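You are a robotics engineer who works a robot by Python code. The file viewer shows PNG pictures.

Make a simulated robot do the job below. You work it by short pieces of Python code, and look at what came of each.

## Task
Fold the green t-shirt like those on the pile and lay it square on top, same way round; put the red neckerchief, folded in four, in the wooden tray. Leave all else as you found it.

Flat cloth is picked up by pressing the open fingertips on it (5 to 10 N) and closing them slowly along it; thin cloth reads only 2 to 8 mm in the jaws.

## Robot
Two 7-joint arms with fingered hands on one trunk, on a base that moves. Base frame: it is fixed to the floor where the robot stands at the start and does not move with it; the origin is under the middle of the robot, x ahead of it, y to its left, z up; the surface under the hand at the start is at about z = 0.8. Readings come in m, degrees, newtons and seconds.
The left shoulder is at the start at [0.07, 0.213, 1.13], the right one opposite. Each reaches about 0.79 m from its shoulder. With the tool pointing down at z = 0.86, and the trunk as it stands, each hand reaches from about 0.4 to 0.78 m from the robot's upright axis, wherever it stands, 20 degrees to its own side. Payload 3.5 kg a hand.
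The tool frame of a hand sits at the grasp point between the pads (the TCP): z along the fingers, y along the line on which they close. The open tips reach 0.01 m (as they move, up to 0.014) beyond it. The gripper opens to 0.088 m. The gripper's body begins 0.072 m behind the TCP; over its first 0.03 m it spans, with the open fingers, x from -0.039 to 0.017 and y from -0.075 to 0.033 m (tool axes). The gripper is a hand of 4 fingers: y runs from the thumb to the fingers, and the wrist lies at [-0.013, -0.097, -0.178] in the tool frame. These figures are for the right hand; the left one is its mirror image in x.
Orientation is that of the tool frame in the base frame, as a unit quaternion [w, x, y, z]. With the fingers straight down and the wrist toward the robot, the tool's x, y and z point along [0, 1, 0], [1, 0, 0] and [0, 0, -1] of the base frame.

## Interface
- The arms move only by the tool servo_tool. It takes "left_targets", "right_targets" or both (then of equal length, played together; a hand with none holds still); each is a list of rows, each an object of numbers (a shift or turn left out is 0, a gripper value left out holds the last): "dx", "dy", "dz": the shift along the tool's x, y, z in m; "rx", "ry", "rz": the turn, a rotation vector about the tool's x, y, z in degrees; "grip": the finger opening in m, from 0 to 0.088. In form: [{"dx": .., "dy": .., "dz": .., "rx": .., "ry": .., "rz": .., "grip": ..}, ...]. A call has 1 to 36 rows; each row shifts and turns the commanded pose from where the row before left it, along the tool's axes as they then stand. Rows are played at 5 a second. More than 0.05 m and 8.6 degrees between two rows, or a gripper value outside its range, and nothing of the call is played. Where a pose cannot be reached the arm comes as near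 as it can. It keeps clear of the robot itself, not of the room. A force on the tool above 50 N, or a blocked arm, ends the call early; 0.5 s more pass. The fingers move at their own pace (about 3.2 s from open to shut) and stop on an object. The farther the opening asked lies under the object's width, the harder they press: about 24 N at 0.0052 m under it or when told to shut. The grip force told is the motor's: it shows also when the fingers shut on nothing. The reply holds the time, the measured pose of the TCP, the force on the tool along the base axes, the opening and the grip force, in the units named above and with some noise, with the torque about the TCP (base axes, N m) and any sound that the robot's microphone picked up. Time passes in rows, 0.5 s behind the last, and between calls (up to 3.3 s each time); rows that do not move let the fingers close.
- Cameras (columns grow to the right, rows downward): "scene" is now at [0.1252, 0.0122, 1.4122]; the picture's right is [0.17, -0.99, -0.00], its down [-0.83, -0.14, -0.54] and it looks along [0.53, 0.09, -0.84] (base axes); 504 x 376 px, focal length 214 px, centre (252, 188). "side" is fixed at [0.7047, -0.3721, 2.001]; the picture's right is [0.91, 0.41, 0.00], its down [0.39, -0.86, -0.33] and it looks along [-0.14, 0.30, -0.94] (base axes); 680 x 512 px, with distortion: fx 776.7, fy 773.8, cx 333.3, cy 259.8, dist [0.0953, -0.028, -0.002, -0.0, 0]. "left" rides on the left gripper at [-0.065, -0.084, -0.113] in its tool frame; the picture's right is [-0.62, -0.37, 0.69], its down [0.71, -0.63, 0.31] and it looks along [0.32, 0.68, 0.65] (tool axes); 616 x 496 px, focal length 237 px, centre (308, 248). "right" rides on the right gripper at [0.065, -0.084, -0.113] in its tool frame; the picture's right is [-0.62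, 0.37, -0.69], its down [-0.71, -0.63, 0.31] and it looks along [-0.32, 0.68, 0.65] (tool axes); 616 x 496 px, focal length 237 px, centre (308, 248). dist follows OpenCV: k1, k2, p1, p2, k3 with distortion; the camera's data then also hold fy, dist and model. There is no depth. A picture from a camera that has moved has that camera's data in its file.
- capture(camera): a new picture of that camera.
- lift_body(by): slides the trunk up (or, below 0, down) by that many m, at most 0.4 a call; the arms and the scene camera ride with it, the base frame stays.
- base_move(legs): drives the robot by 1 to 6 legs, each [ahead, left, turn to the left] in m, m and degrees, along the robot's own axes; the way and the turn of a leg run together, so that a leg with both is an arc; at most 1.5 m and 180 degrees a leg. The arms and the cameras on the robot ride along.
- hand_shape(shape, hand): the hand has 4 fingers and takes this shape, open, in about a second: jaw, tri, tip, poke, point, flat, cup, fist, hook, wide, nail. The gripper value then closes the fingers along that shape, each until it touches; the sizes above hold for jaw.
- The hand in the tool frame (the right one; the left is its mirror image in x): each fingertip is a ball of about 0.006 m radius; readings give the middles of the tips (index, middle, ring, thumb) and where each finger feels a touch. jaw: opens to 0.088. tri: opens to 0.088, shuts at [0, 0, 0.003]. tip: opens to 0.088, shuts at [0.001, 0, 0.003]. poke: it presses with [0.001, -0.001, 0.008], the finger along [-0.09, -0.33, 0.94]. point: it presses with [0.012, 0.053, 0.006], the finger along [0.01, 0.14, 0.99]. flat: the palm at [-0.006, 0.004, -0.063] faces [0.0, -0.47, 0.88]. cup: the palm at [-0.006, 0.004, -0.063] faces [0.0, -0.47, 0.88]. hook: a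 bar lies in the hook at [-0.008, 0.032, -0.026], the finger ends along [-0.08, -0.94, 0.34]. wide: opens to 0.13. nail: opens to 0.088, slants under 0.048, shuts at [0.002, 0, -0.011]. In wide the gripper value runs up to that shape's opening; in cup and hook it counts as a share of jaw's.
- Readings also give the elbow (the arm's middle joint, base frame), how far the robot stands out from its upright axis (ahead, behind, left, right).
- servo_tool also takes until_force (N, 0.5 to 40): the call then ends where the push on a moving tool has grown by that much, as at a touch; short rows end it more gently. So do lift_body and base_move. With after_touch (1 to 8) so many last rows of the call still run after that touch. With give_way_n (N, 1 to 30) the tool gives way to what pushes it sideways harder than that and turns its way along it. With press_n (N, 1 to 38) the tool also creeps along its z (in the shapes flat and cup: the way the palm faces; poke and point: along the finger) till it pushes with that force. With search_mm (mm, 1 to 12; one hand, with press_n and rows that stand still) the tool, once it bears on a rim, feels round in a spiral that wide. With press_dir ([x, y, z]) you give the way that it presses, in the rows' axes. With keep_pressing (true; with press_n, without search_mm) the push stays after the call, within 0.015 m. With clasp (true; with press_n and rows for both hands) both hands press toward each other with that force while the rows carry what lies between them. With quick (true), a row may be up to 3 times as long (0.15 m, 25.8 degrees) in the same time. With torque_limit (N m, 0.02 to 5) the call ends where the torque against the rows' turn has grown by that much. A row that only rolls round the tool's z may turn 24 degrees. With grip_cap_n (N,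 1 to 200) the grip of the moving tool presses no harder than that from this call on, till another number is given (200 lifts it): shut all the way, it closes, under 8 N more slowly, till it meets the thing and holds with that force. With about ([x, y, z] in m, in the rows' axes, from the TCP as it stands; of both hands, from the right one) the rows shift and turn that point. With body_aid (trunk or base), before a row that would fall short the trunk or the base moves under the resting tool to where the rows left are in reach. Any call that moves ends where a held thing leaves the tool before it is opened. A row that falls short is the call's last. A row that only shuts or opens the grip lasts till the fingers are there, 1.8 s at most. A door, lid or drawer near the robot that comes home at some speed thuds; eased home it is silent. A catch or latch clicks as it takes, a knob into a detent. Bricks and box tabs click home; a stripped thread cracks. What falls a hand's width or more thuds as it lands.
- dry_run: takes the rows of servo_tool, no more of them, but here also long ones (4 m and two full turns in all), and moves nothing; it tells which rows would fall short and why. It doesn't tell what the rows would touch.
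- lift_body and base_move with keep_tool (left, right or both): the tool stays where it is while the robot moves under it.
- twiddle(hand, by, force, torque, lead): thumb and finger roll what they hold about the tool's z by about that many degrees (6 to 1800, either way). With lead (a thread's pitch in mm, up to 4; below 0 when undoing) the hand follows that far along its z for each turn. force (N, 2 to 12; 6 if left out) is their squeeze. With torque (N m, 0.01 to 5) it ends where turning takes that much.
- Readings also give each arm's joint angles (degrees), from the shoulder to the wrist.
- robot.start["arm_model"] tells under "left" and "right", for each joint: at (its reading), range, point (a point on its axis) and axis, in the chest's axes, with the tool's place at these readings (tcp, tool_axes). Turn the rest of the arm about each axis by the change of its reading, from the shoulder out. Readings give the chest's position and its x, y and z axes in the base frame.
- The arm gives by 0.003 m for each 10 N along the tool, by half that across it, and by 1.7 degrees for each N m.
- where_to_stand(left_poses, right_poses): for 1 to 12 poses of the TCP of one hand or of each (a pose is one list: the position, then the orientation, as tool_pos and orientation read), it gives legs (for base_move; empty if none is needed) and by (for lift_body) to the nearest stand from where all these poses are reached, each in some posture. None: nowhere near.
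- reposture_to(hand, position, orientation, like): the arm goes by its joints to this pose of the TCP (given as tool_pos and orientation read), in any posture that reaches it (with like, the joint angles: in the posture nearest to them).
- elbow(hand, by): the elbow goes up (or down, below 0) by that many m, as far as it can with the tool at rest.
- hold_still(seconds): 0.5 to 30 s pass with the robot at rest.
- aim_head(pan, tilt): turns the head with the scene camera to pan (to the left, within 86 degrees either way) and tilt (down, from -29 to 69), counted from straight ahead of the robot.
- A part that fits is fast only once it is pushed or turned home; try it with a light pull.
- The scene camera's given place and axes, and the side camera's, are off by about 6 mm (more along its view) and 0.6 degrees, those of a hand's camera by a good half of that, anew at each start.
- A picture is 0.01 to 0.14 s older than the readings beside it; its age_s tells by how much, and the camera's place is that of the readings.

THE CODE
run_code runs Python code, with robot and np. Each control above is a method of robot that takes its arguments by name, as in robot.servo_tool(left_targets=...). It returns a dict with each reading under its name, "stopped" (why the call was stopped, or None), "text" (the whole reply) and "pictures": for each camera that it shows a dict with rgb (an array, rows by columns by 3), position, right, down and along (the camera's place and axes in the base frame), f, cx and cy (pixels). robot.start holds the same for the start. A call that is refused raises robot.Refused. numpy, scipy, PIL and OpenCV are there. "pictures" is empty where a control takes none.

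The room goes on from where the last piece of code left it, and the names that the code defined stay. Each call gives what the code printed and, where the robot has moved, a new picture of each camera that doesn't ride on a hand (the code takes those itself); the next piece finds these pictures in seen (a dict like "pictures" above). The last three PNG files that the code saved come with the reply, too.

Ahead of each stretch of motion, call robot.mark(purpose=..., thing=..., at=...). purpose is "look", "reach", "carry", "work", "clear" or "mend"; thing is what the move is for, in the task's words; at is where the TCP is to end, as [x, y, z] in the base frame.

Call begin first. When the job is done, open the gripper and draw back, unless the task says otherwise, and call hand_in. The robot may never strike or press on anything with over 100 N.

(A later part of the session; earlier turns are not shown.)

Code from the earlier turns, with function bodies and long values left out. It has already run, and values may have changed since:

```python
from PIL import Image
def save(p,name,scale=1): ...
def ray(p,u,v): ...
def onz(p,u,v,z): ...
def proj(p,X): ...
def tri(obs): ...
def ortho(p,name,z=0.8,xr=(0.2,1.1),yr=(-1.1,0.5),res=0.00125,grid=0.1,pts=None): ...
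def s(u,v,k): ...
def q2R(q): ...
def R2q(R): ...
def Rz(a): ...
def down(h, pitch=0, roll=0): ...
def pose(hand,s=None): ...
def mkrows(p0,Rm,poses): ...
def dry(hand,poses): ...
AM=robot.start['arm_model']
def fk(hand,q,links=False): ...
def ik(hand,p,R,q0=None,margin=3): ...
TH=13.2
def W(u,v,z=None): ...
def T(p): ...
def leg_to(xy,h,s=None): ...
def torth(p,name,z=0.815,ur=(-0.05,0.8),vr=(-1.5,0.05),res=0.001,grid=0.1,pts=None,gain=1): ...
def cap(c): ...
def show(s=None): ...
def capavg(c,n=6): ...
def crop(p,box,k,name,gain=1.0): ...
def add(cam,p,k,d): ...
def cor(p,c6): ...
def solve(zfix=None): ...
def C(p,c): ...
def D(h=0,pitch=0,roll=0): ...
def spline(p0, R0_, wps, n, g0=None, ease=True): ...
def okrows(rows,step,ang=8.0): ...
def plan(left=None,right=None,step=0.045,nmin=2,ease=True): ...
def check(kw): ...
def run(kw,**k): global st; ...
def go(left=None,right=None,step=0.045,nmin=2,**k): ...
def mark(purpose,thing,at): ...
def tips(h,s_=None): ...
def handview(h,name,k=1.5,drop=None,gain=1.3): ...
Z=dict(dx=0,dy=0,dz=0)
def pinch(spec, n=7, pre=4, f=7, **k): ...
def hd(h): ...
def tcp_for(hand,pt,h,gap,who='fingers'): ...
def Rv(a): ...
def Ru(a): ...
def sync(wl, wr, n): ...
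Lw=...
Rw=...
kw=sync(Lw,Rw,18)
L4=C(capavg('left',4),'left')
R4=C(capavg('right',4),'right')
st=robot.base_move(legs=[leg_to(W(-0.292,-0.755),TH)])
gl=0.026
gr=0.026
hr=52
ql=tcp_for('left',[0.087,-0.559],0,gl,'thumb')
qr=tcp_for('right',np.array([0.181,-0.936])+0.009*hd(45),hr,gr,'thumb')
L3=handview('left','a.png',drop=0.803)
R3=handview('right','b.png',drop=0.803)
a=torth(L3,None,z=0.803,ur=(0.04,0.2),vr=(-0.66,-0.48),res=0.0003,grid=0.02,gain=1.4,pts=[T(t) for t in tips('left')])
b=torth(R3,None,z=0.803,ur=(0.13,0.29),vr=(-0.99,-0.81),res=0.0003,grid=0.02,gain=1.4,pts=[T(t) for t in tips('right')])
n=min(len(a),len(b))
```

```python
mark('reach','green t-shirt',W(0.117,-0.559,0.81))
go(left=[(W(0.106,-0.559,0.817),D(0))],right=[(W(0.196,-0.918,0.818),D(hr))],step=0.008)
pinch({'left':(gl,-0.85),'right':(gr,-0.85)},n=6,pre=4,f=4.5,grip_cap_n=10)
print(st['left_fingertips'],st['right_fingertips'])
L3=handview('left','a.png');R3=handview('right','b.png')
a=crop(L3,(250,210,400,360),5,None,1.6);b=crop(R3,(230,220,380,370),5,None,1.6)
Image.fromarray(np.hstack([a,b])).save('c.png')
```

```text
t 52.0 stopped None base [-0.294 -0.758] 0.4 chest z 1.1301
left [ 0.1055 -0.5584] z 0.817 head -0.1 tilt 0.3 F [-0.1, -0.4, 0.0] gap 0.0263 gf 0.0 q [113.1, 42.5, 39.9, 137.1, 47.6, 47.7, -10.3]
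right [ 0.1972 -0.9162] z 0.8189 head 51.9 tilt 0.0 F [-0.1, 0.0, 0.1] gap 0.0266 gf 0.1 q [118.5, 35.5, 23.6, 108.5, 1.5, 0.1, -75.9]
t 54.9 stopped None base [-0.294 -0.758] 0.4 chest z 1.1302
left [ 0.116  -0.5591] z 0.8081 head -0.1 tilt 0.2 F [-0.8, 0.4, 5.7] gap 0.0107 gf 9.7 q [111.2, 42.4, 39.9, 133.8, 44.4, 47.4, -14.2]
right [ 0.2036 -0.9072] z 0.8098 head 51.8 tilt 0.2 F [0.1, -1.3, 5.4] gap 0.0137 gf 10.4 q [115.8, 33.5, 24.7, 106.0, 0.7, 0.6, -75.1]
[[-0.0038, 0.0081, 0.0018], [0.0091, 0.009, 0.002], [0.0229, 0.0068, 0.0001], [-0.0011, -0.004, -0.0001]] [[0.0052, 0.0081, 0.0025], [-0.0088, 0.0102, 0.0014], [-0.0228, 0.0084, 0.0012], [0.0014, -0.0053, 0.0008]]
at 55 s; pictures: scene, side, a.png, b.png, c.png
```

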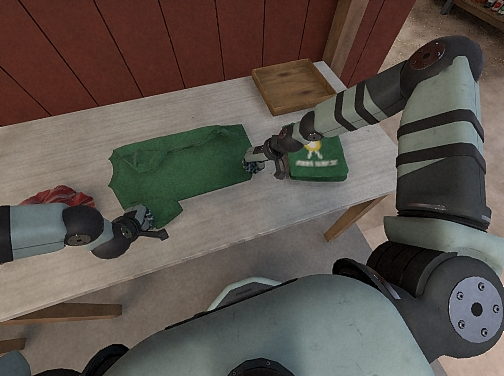

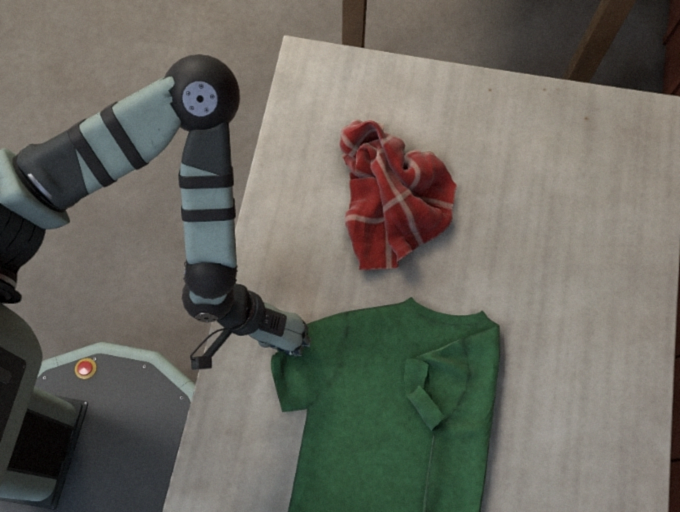

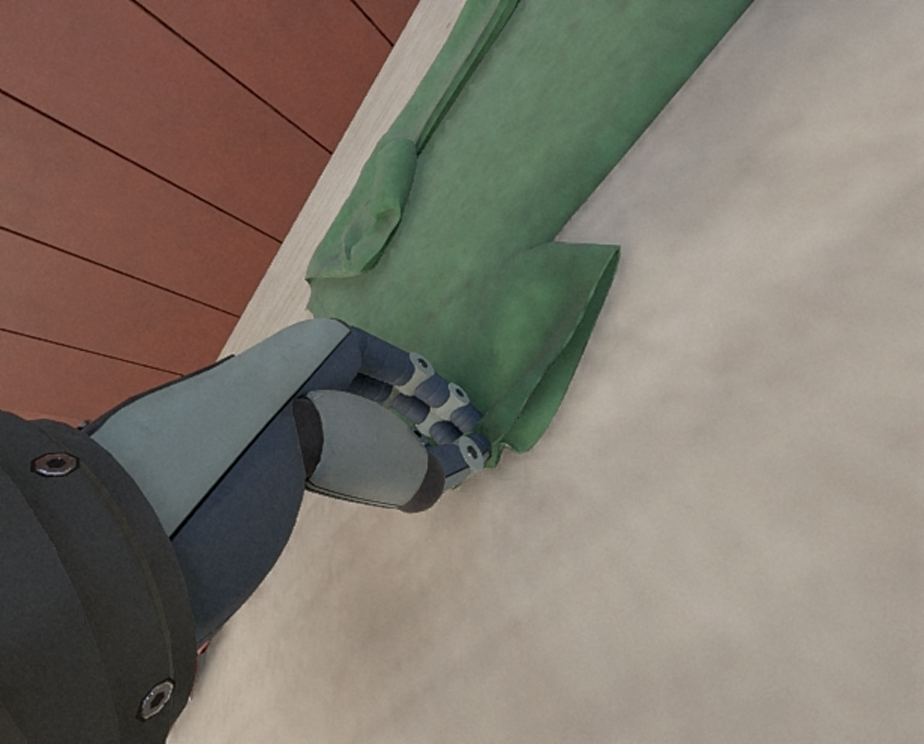

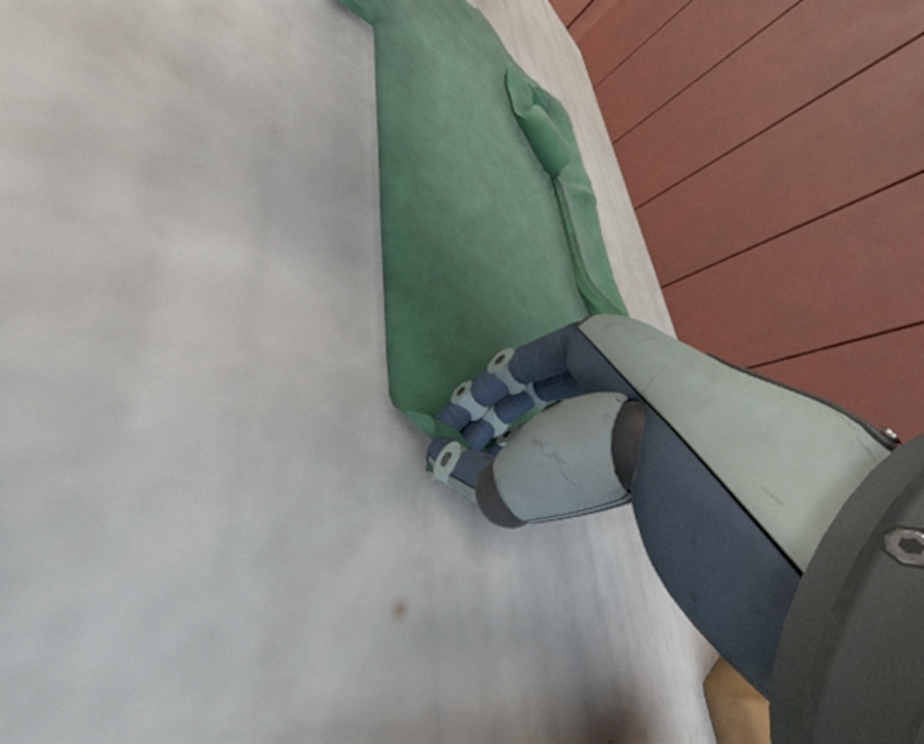

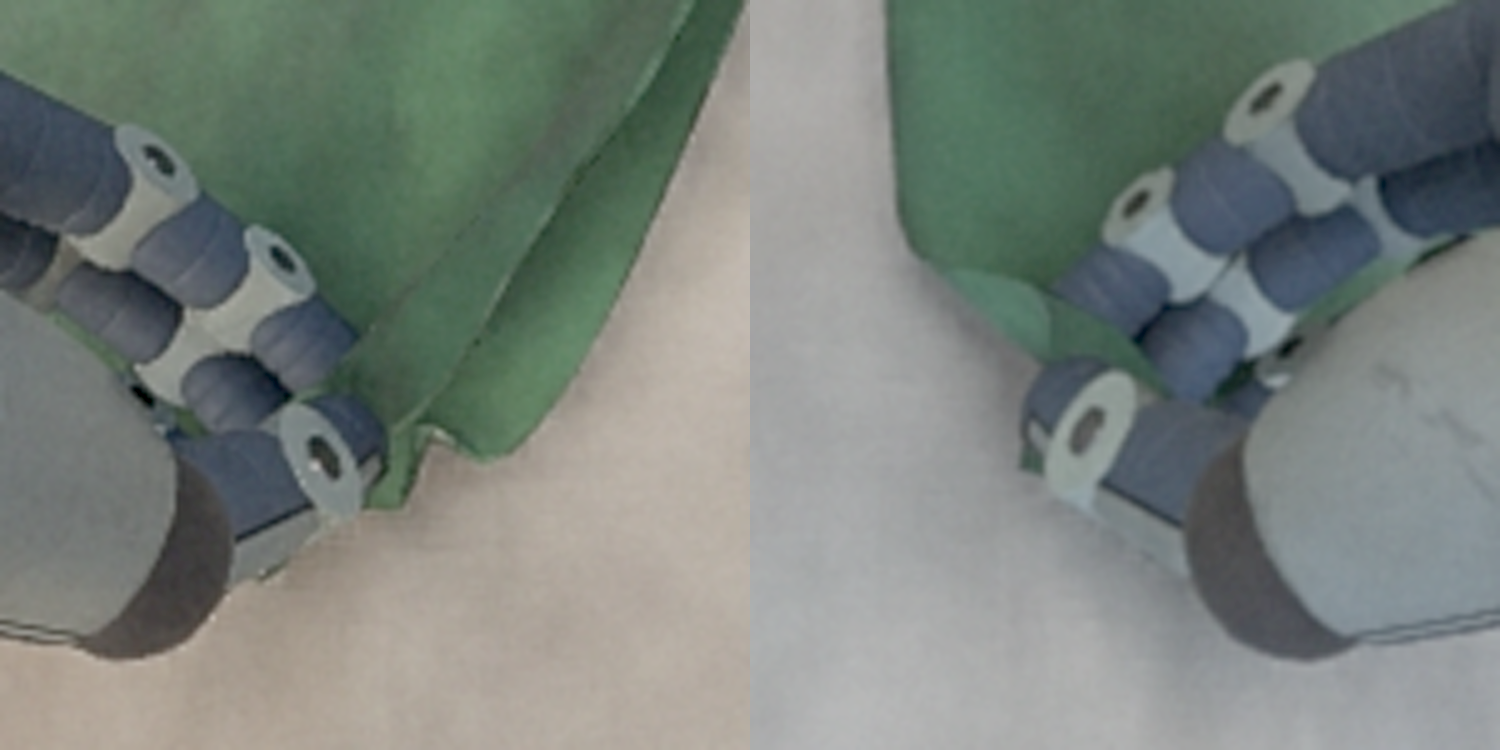

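```python
Lw=[(W(0.135,-0.559,0.865),D(0)),(W(0.235,-0.559,0.925),D(0,-4)),(W(0.335,-0.559,0.885),D(0,-8)),(W(0.376,-0.559,0.836),D(0,-5))]
Rw=[(W(0.210,-0.907,0.838),D(42)),(W(0.245,-0.906,0.862),D(5)),(W(0.283,-0.906,0.848),D(-28)),(W(0.298,-0.906,0.828),D(-42))]
kw=sync(Lw,Rw,22)
if check(kw):
    mark('work','green t-shirt',Lw[-1][0]); run(kw,grip_cap_n=12)
    print(st['right_fingertips'],st['left_fingertips'])
    L3=handview('left','a.png');R3=handview('right','b.png')
    a=torth(C(cap('scene'),'scene'),None,z=0.808,ur=(0.12,0.52),vr=(-1.0,-0.38),res=0.0007,grid=0.05,gain=1.4)
    b=torth(C(cap('side'),'side'),None,z=0.808,ur=(0.12,0.52),vr=(-1.0,-0.38),res=0.0007,grid=0.05,gain=1.4)
    Image.fromarray(np.vstack([a,b])).save('c.png')
```

```text
t 60.4 stopped None base [-0.294 -0.758] 0.4 chest z 1.1303
left [ 0.3768 -0.5569] z 0.8341 head 0.4 tilt 5.0 F [-0.1, 0.0, 0.0] gap 0.0048 gf 11.9 q [102.5, 17.9, 43.8, 61.1, 35.3, -4.6, -36.0]
right [ 0.2982 -0.9061] z 0.8257 head -41.8 tilt 0.3 F [0.2, -0.1, 0.1] gap 0.0041 gf 11.6 q [107.3, 1.4, 40.3, 77.9, 62.7, 6.2, 28.4]
[[0.0037, 0.0084, 0.0032], [-0.0085, 0.0092, 0.0022], [-0.0224, 0.0021, 0.0011], [-0.0013, -0.004, 0.0013]] [[-0.0051, 0.0075, 0.0026], [0.0091, 0.0058, 0.0026], [0.0229, 0.0045, 0.0003], [-0.0008, -0.0022, 0.0006]]
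at 62 s; pictures: scene, side, a.png, b.png, c.png
```

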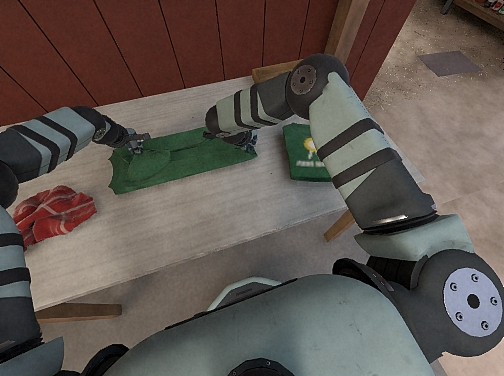

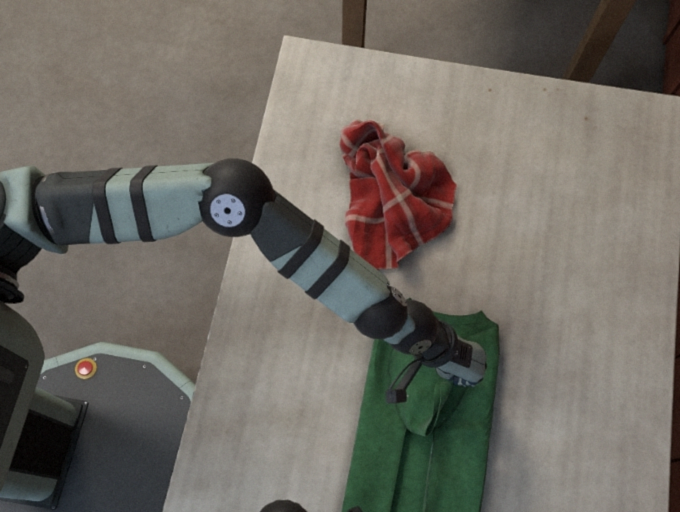

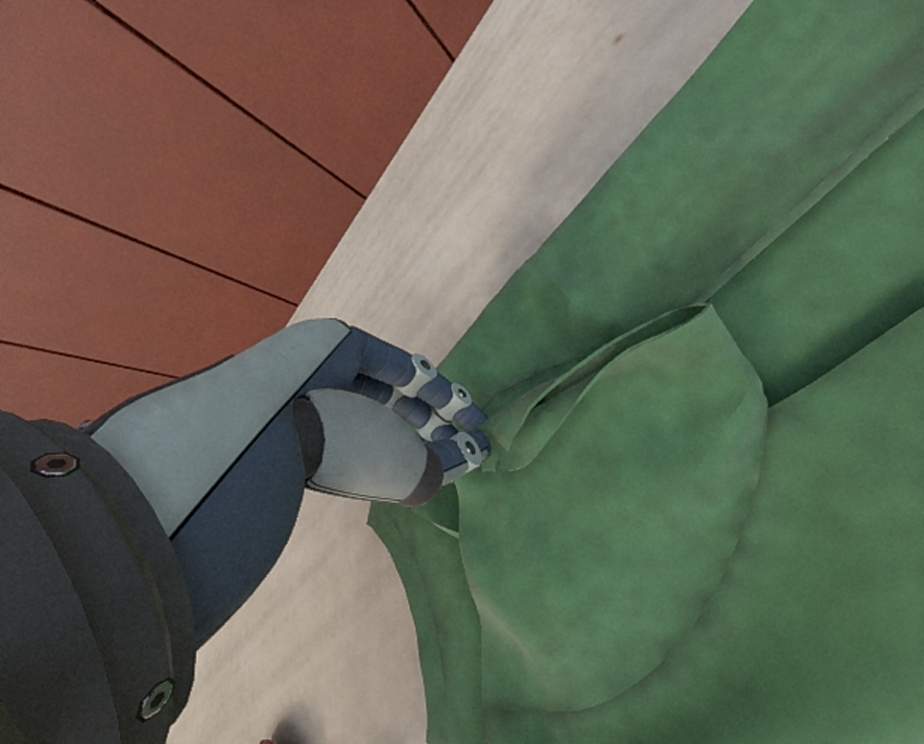

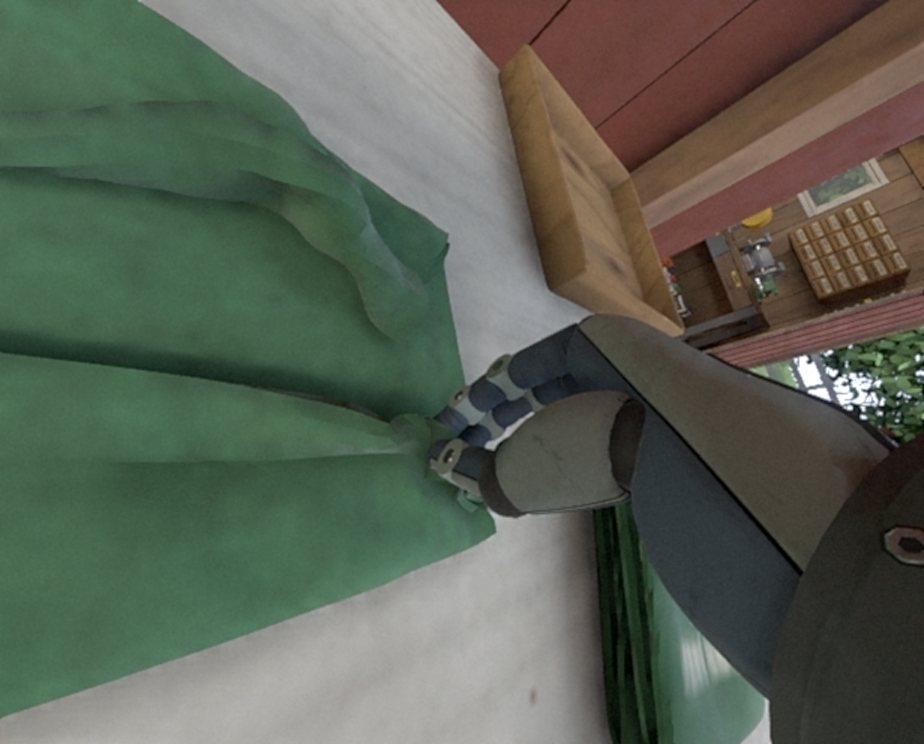

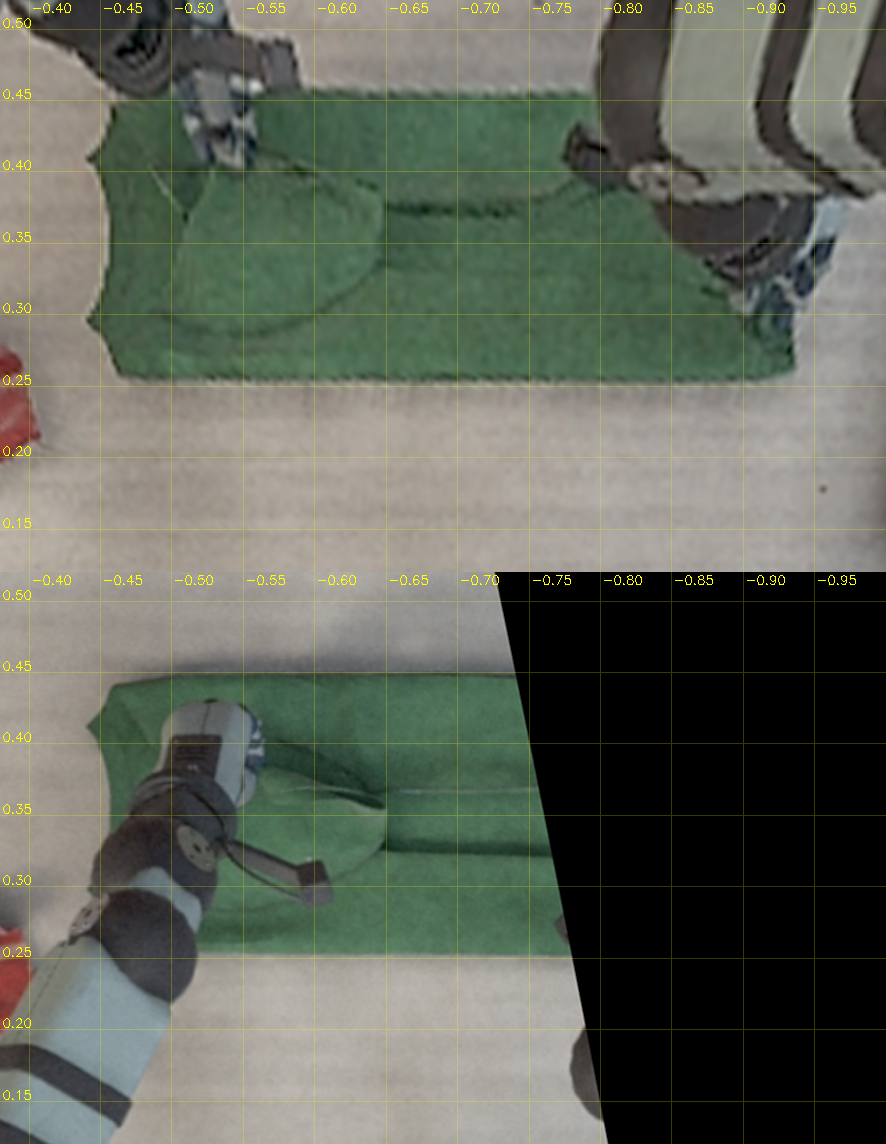

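```python
Lw=[(W(0.385,-0.558,0.831),D(0,-2),0.022),(W(0.405,-0.558,0.829),D(0,4),0.026),(W(0.432,-0.558,0.831),D(0,8),0.028),(W(0.435,-0.56,0.86),D(0,8),0.03),(W(0.36,-0.58,0.93),D(-15,0),0.032)]
Rw=[(W(0.303,-0.909,0.823),D(-42,2),0.022),(W(0.318,-0.92,0.822),D(-42,6),0.026),(W(0.338,-0.937,0.823),D(-42,8),0.028),(W(0.335,-0.945,0.855),D(-30,6),0.03),(W(0.22,-0.95,0.93),D(15,0),0.032)]
kw=sync(Lw,Rw,20)
for h in ('left','right'): kw[h+'_targets']=[dict(Z,grip=0.018),dict(Z,grip=0.018)]+kw[h+'_targets']
if check(kw):
    mark('clear','green t-shirt',Lw[-1][0]); run(kw)
    L3=handview('left','a.png');R3=handview('right','b.png')
    a=torth(C(capavg('scene',3),'scene'),None,z=0.808,ur=(0.12,0.52),vr=(-1.0,-0.38),res=0.0007,grid=0.05,gain=1.4)
    b=torth(R3,None,z=0.808,ur=(0.12,0.52),vr=(-1.0,-0.38),res=0.0007,grid=0.05,gain=1.4)
    Image.fromarray(np.vstack([a,b])).save('c.png')
```

```text
t 71.8 stopped None base [-0.294 -0.758] 0.4 chest z 1.1298
left [ 0.3593 -0.5806] z 0.9306 head -15.1 tilt 0.1 F [0.2, -0.1, 0.0] gap 0.0296 gf 0.0 q [117.2, 24.9, 44.2, 77.2, 32.1, -6.6, -45.5]
right [ 0.2199 -0.9511] z 0.9294 head 15.0 tilt 0.3 F [0.5, 0.1, 0.0] gap 0.0303 gf 0.0 q [139.9, 33.6, 25.5, 118.3, 25.0, 9.4, -32.3]
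at 72 s; pictures: scene, side, a.png, b.png, c.png
```

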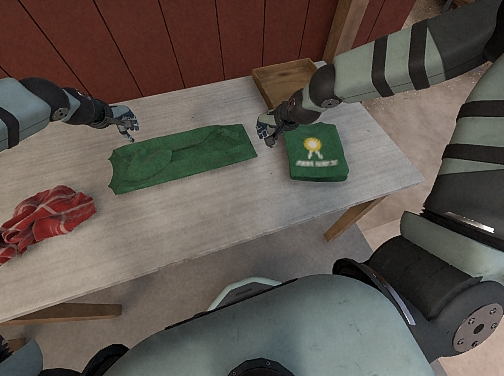

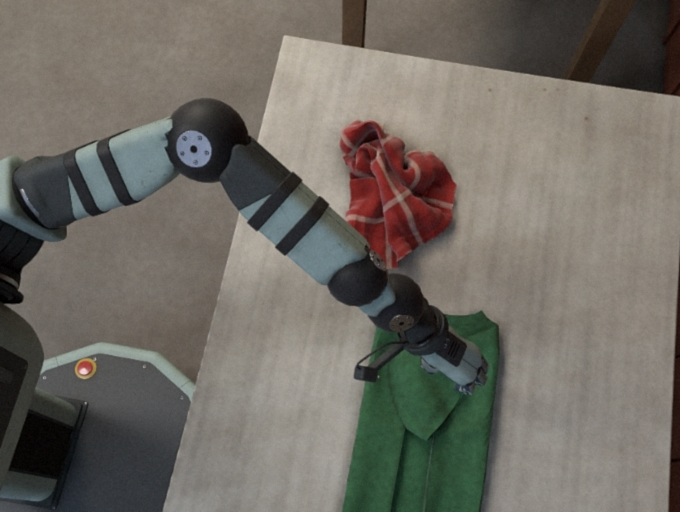

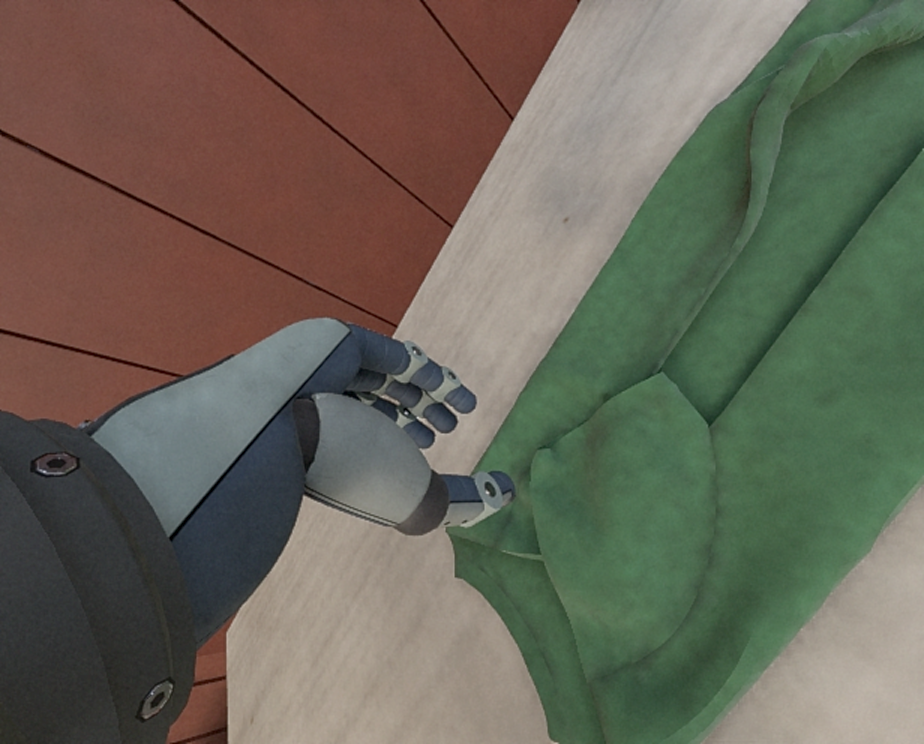

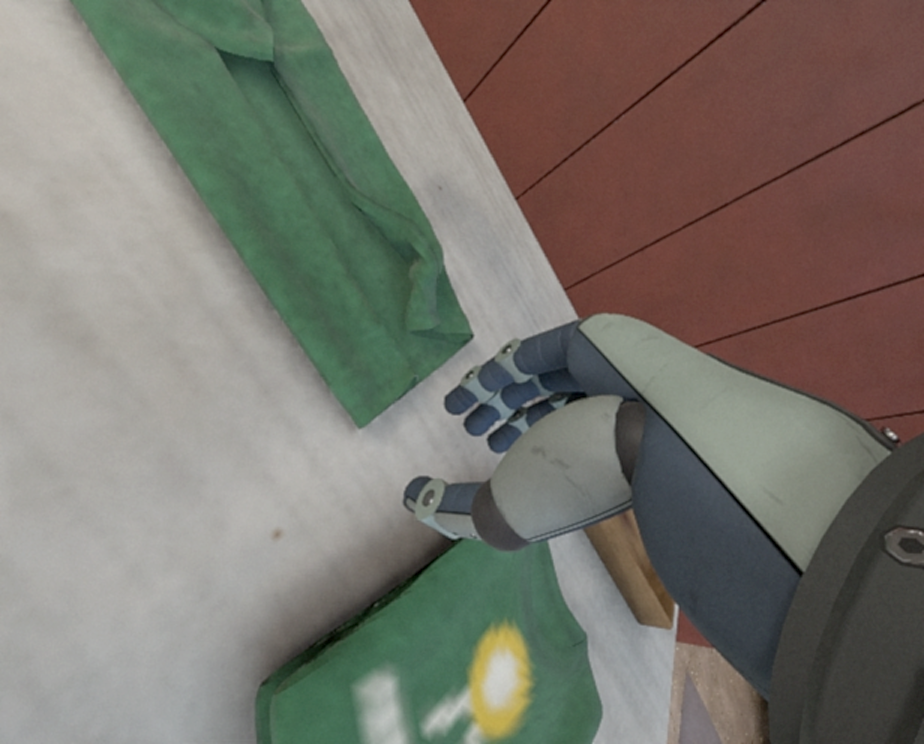

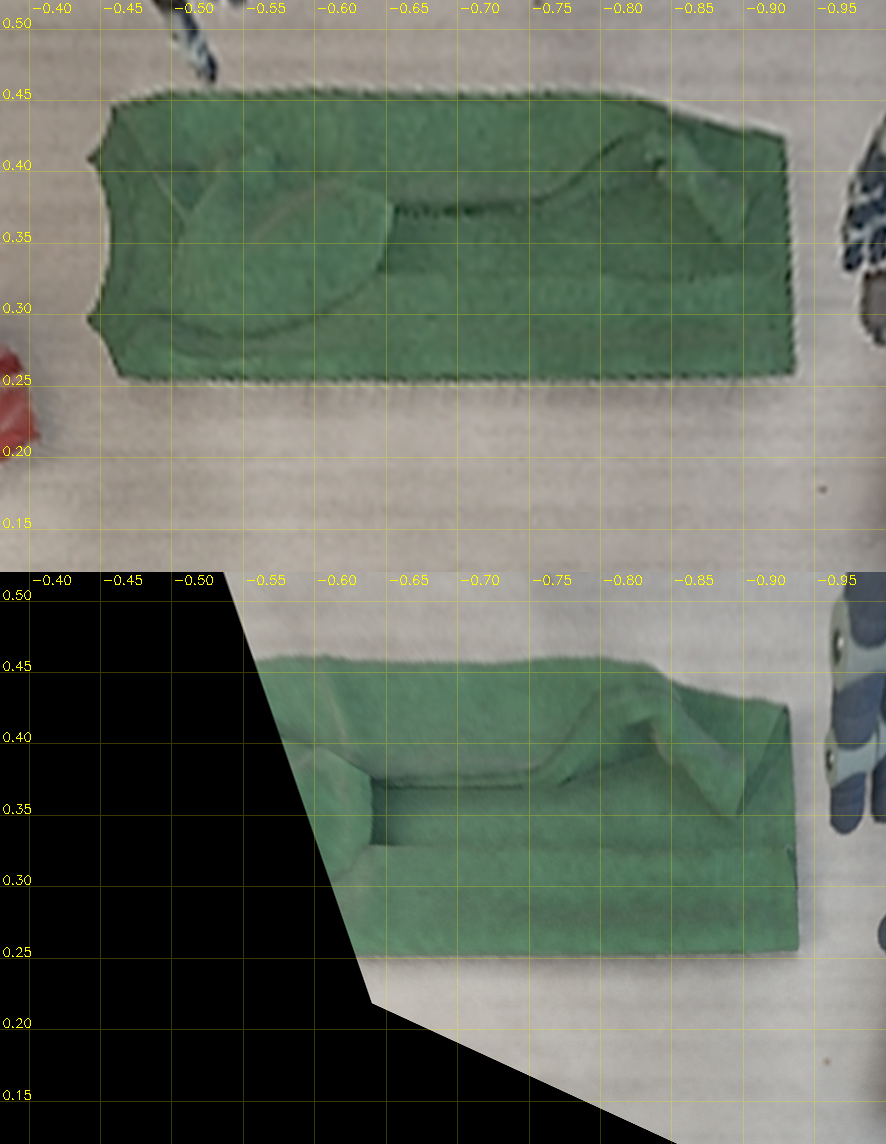

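```python
def ikT(hand,stand,u,v,z,R,q0=None,zc=1.13):
    su,sv,sh=stand; Rb=Rz(TH+sh); p=Rb.T@(W(u,v,z)-W(su,sv,zc)); 
    q,e,a=ik(hand,p,Rb.T@R,q0); pts=fk(hand,q,True)[2]
    el=Rb@pts[3]+W(su,sv,zc); wr=Rb@pts[5]+W(su,sv,zc)
    return q,e,a,np.r_[T(el),el[2]],np.r_[T(wr),wr[2]]
def trypath(hand,stand,pl,zc=1.13):
    q=st[hand+'_joint angles']
    for (u,v,z,R) in pl:
        q,e,a,el,wr=ikT(hand,stand,u,v,z,R,q,zc); print(hand,(round(u,3),round(v,3),z),np.round(q),'err',round(e,1),round(a,1),'elbow',np.round(el,2),'wrist',np.round(wr,2))
for stand in [(-0.14,-0.68,0),(-0.16,-0.62,-8)]:
    print(stand)
    trypath('left',stand,[(0.41,-0.91,0.81,D(-80)),(0.42,-0.70,1.02,D(-90)),(0.425,-0.48,0.83,D(-95)),(0.425,-0.44,0.83,D(-95))])
    trypath('right',stand,[(0.275,-0.91,0.81,D(70)),(0.275,-0.70,1.02,D(90)),(0.275,-0.48,0.83,D(105)),(0.275,-0.44,0.83,D(105))])
```

```text
(-0.14, -0.68, 0)
left (0.41, -0.91, 0.81) [ 85. -20.  62.  36.  25. -23. -92.] err 17.5 6.5 elbow [ 0.19 -0.59  1.09] wrist [ 0.38 -0.79  0.98]
left (0.42, -0.7, 1.02) [ 113.    8.   68.   57.   47.  -50. -108.] err 0.0 0.0 elbow [ 0.2  -0.45  1.24] wrist [ 0.43 -0.6   1.2 ]
left (0.425, -0.48, 0.83) [  97.   28.   51.   55.   34.  -56. -135.] err 0.0 0.0 elbow [ 0.2  -0.35  1.15] wrist [ 0.45 -0.38  1.01]
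left (0.425, -0.44, 0.83) [  97.   30.   47.   51.   33.  -61. -138.] err 0.0 0.0 elbow [ 0.19 -0.34  1.14] wrist [ 0.45 -0.34  1.01]
right (0.275, -0.91, 0.81) [ 125.   47.   11.  113.   -1.  -15. -103.] err 0.0 0.0 elbow [ 0.11 -1.11  1.23] wrist [ 0.25 -1.01  0.99]
right (0.275, -0.7, 1.02) [142.  23.  40. 112.   5. -33. -74.] err 0.0 0.0 elbow [ 0.11 -0.99  1.34] wrist [ 0.29 -0.8   1.2 ]
right (0.275, -0.48, 0.83) [105. -18.  43.  69.   0. -29. -78.] err 0.0 0.0 elbow [ 0.2  -0.78  1.18] wrist [ 0.31 -0.57  1.01]
right (0.275, -0.44, 0.83) [  89.  -20.   72.   53.   40.  -26. -109.] err 1.0 0.5 elbow [ 0.19 -0.77  1.12] wrist [ 0.31 -0.53  1.01]
(-0.16, -0.62, -8)
left (0.41, -0.91, 0.81) [ 84. -20.  53.  29.  17. -25. -81.] err 25.3 8.5 elbow [ 0.18 -0.58  1.09] wrist [ 0.37 -0.77  0.98]
left (0.42, -0.7, 1.02) [ 111.    8.   72.   51.   54.  -46. -110.] err 0.0 0.0 elbow [ 0.22 -0.44  1.23] wrist [ 0.43 -0.6   1.2 ]
left (0.425, -0.48, 0.83) [  95.   35.   60.   60.   42.  -47. -135.] err 0.0 0.0 elbow [ 0.21 -0.31  1.14] wrist [ 0.45 -0.38  1.01]
left (0.425, -0.44, 0.83) [  96.   38.   56.   58.   42.  -51. -139.] err 0.0 0.0 elbow [ 0.2  -0.29  1.14] wrist [ 0.45 -0.34  1.01]
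right (0.275, -0.91, 0.81) [ 118.   38.   14.   96.   -7.  -28. -101.] err 0.0 0.0 elbow [ 0.07 -1.05  1.22] wrist [ 0.25 -1.01  0.99]
right (0.275, -0.7, 1.02) [139.  19.  37. 101.  -1. -43. -79.] err 0.0 0.0 elbow [ 0.07 -0.95  1.33] wrist [ 0.29 -0.8   1.2 ]
right (0.275, -0.48, 0.83) [104. -20.  41.  66.  -3. -36. -83.] err 0.0 0.0 elbow [ 0.16 -0.76  1.17] wrist [ 0.31 -0.57  1.01]
right (0.275, -0.44, 0.83) [  90.  -20.   70.   54.   38.  -31. -114.] err 3.6 1.6 elbow [ 0.16 -0.75  1.12] wrist [ 0.31 -0.54  1.01]
at 72 s; pictures: none, as the robot has not moved
```

```python
import time
def feas(hand,stand,pl,zc=1.13):
    q=AM[hand]['at']; worst=0; mg=1e9; rg=np.array(AM[hand]['range'])
    for (u,v,z,R) in pl:
        q,e,a,el,wr=ikT(hand,stand,u,v,z,R,q,zc); worst=max(worst,e+3*a)
    return round(worst,1)
t0=time.time()
for stand in [(-0.11,-0.74,0),(-0.14,-0.76,0),(-0.17,-0.78,0),(-0.11,-0.66,-15),(-0.11,-0.6,-25),(-0.12,-0.56,-30),(-0.14,-0.55,0),(-0.14,-0.5,-15),(-0.14,-0.45,-25),(-0.14,-0.42,-35),(-0.14,-0.40,-42)]:
    print(stand,'hem',feas('left',stand,[(0.41,-0.91,0.81,D(-70))]),feas('right',stand,[(0.275,-0.91,0.81,D(60))]),
      'collar',feas('left',stand,[(0.425,-0.45,0.83,D(-105))]),feas('right',stand,[(0.275,-0.45,0.83,D(110))]),
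      'edge',feas('left',stand,[(0.43,-0.69,0.81,D(-85))]),feas('right',stand,[(0.275,-0.69,0.81,D(-75))]))
print(time.time()-t0)
```

```text
(-0.11, -0.74, 0) hem 0.0 0.0 collar 0.0 37.2 edge 0.0 56.4
(-0.14, -0.76, 0) hem 0.0 0.0 collar 0.0 63.3 edge 0.0 68.3
(-0.17, -0.78, 0) hem 0.0 0.0 collar 20.7 91.2 edge 0.0 81.8
(-0.11, -0.66, -15) hem 0.0 0.0 collar 0.0 51.1 edge 0.0 60.3
(-0.11, -0.6, -25) hem 0.0 0.0 collar 0.0 57.3 edge 0.0 57.2
(-0.12, -0.56, -30) hem 0.0 0.0 collar 0.0 60.1 edge 0.0 51.2
(-0.14, -0.55, 0) hem 133.1 0.0 collar 0.0 0.0 edge 0.0 0.0
(-0.14, -0.5, -15) hem 94.9 0.0 collar 0.0 0.0 edge 0.0 0.0
(-0.14, -0.45, -25) hem 88.5 0.0 collar 0.0 0.0 edge 0.0 0.0
(-0.14, -0.42, -35) hem 64.9 1.9 collar 0.0 23.3 edge 0.0 0.1
(-0.14, -0.4, -42) hem 53.8 36.3 collar 0.0 50.3 edge 0.0 12.2
3.844876766204834
at 72 s; pictures: none, as the robot has not moved
```

```python
mark('reach','green t-shirt',W(0.41,-0.86,0.875))
st=robot.base_move(legs=[leg_to(W(-0.12,-0.68),TH-15)]); show()
st=robot.aim_head(pan=0,tilt=62)
go(left=[(W(0.41,-0.86,0.875),D(-68),0.03)],right=[(W(0.255,-0.935,0.875),D(62),0.03)])
L3=handview('left','a.png');R3=handview('right','b.png')
a=torth(L3,None,z=0.81,ur=(0.28,0.5),vr=(-0.98,-0.74),res=0.0004,grid=0.02,gain=1.7)
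b=torth(R3,None,z=0.81,ur=(0.28,0.5),vr=(-0.98,-0.74),res=0.0004,grid=0.02,gain=1.7)
Image.fromarray(np.hstack([a,b])).save('c.png')
```

```text
t 74.1 stopped None base [-0.118 -0.679] -15.0 chest z 1.1298
left [ 0.5568 -0.6806] z 0.9308 head -30.4 tilt 0.1 F [0.0, -0.1, -0.3] gap 0.0296 gf 0.2 q [117.2, 25.0, 44.2, 77.3, 32.1, -6.5, -45.4]
right [ 0.3248 -1.0013] z 0.9301 head -0.4 tilt 0.3 F [0.0, -0.4, 0.2] gap 0.0303 gf 0.1 q [140.0, 33.6, 25.5, 118.3, 25.1, 9.3, -32.2]
t 78.4 stopped None base [-0.118 -0.679] -15.0 chest z 1.1299
left [ 0.4097 -0.8599] z 0.874 head -68.0 tilt 0.1 F [-0.1, -0.2, 0.0] gap 0.0285 gf 0.0 q [110.9, 8.7, 48.5, 84.7, 19.7, -6.1, -57.9]
right [ 0.2546 -0.934 ] z 0.8744 head 62.0 tilt 0.0 F [0.2, 0.0, 0.2] gap 0.0289 gf 0.1 q [131.7, 37.4, 19.8, 117.8, 2.3, -16.4, -92.4]
at 78 s; pictures: scene, side, a.png, b.png, c.png
```

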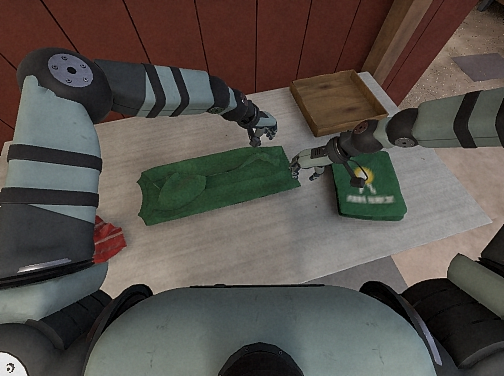

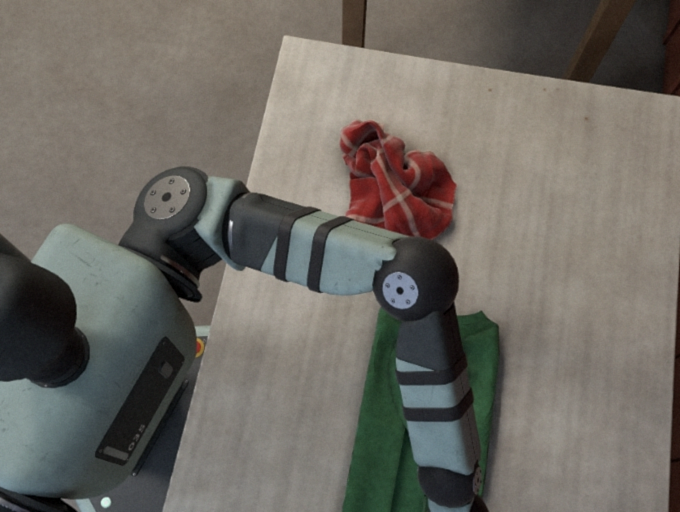

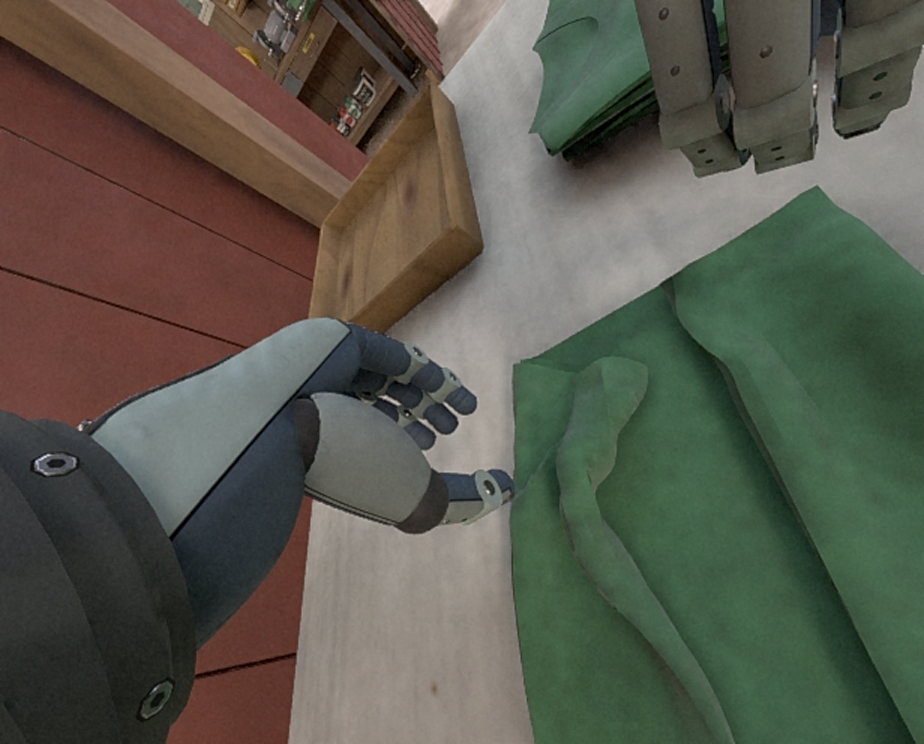

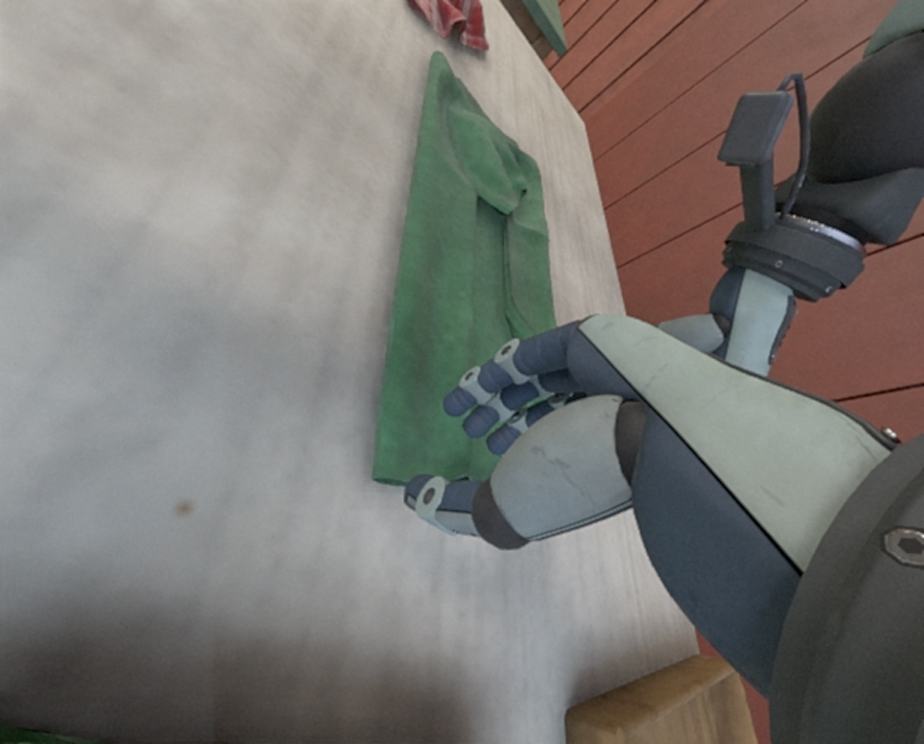

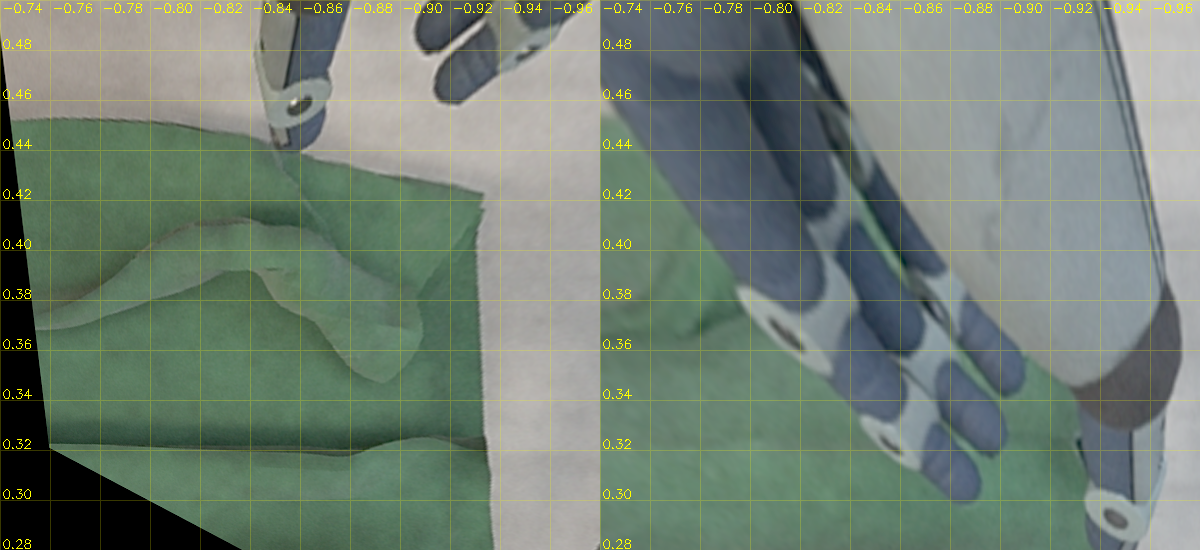

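```python
Lw=[(W(0.388,-0.868,0.85),D(-42),0.034),(W(0.386,-0.868,0.821),D(-40),0.034)]
kw=plan(left=Lw,step=0.015)
print(dry('left',[(w[0],w[1]) for w in Lw]+[(W(0.43,-0.888,0.872),D(-15)),(W(0.39,-0.89,0.826),D(-8)),(W(0.35,-0.90,0.822),D(-8))])['text'])
if check(kw):
    mark('mend','green t-shirt',Lw[-1][0]); run(kw)
    L3=handview('left','a.png'); crop(L3,(230,170,430,370),5,'b.png',1.7)
```

```text
every row is in reach
left fingertips at the last pose, as now bent (base frame): [[0.848, -0.441, 0.819], [0.846, -0.427, 0.819], [0.846, -0.413, 0.822], [0.804, -0.44, 0.819]]
t 80.6 stopped None base [-0.118 -0.679] -15.0 chest z 1.1302
left [ 0.3865 -0.868 ] z 0.821 head -40.1 tilt 0.1 F [-0.4, -0.2, 0.0] gap 0.0314 gf 0.0 q [105.0, 1.1, 51.8, 88.7, 35.6, 17.7, -27.6]
right [ 0.255  -0.9342] z 0.8742 head 62.0 tilt 0.1 F [0.3, 0.1, -0.1] gap 0.0289 gf 0.1 q [131.6, 37.3, 19.8, 117.8, 2.3, -16.3, -92.4]
at 81 s; pictures: scene, side, a.png, b.png
```

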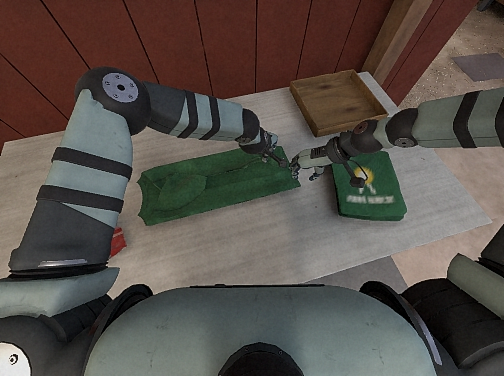

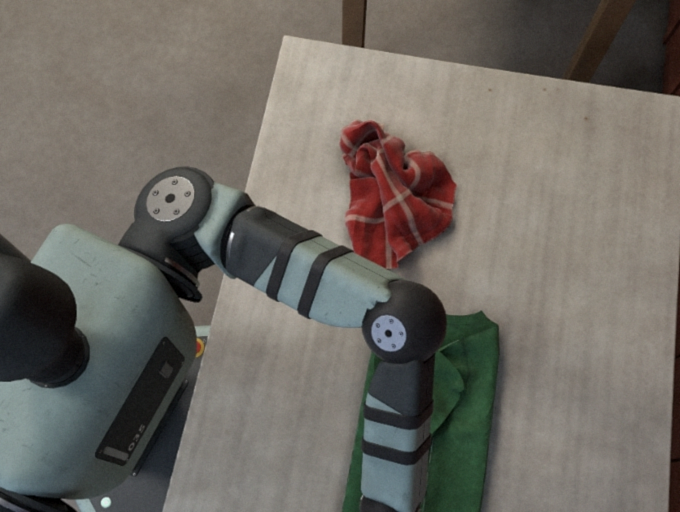

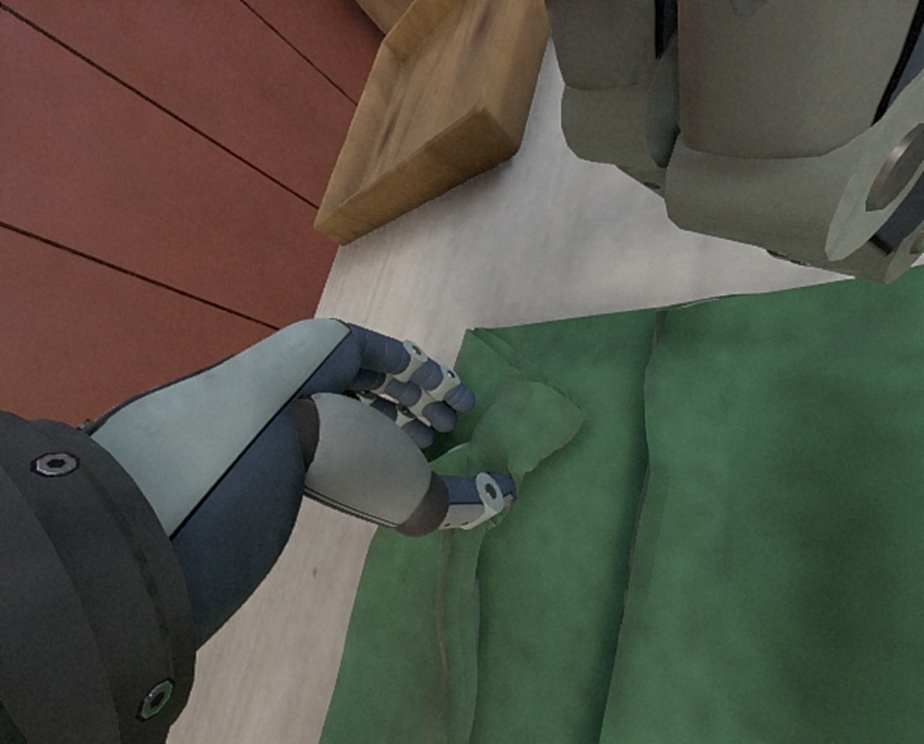

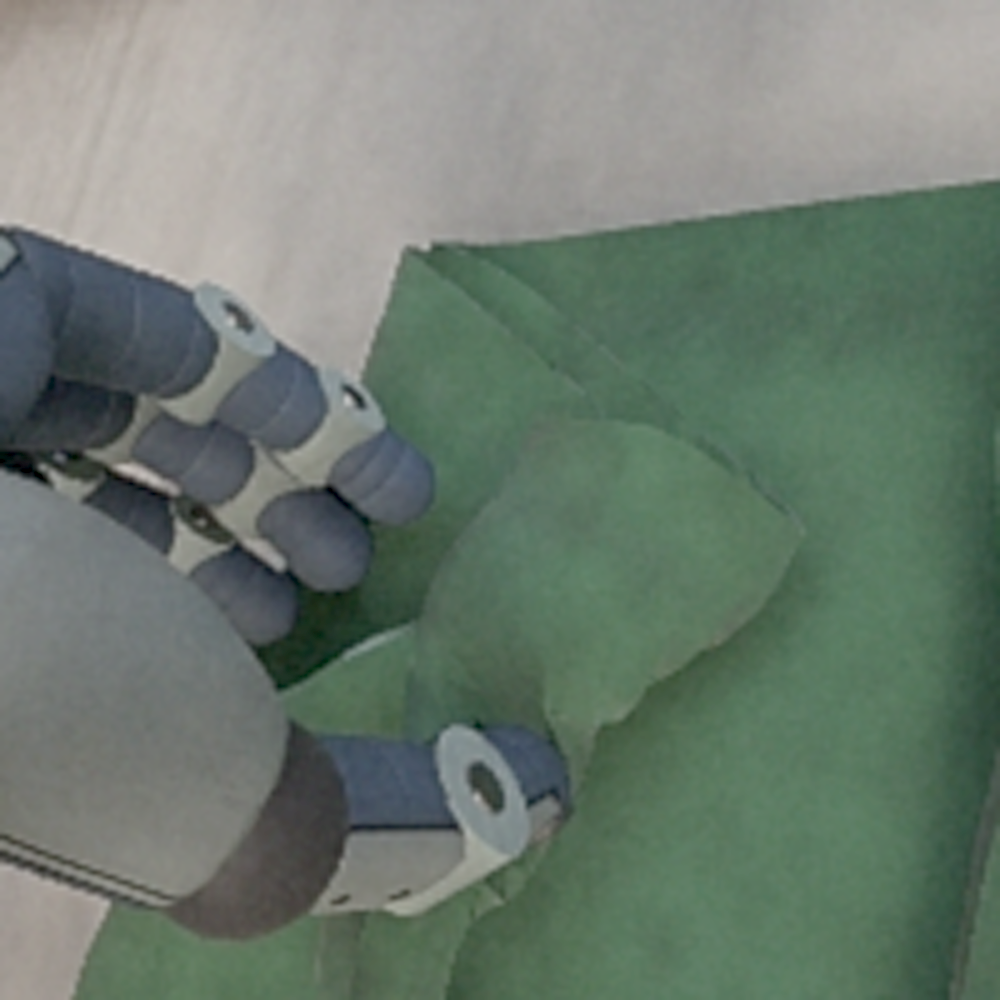

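```python
mark('mend','green t-shirt',W(0.412,-0.895,0.826))
kw=plan(right=[(W(0.17,-0.965,0.89),D(60),0.03)],nmin=8)
kw['left_targets']=[dict(Z,grip=round(0.031*(1-min(i/6,1)),4)) for i in range(1,len(kw['right_targets'])+1)]
run(kw,grip_cap_n=9)
print(st['left_fingertips'])
if st['left_grasp_force']>4 and st['left_finger_gap']>0.001:
    kw=sync([(W(0.395,-0.876,0.85),D(-33)),(W(0.425,-0.892,0.862),D(-18)),(W(0.424,-0.895,0.84),D(-13)),(W(0.412,-0.895,0.826),D(-12))],None,12)
    if check(kw): run(kw)
L3=handview('left','a.png');R3=handview('right','b.png')
a=torth(L3,None,z=0.81,ur=(0.28,0.5),vr=(-0.98,-0.74),res=0.0004,grid=0.02,gain=1.7)
b=torth(C(capavg('scene',3),'scene'),None,z=0.81,ur=(0.28,0.5),vr=(-0.98,-0.74),res=0.0004,grid=0.02,gain=1.7)
Image.fromarray(np.hstack([a,b])).save('c.png')
```

```text
t 82.7 stopped None base [-0.118 -0.679] -15.0 chest z 1.1289
left [ 0.386  -0.8679] z 0.8215 head -40.1 tilt 0.2 F [-0.3, -0.1, 0.3] gap 0.0 gf 8.4 q [105.1, 1.2, 51.9, 88.7, 35.6, 17.5, -27.7]
right [ 0.1696 -0.9652] z 0.8903 head 60.4 tilt 0.1 F [0.2, -0.2, -0.1] gap 0.0289 gf 0.1 q [150.5, 50.4, 4.4, 133.3, 8.9, -14.9, -100.6]
[[-0.0055, 0.0028, 0.0034], [0.0101, 0.0025, 0.0037], [0.0227, -0.0008, 0.0002], [0.0009, -0.0078, 0.0036]]
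at 83 s; pictures: scene, side, a.png, b.png, c.png
```

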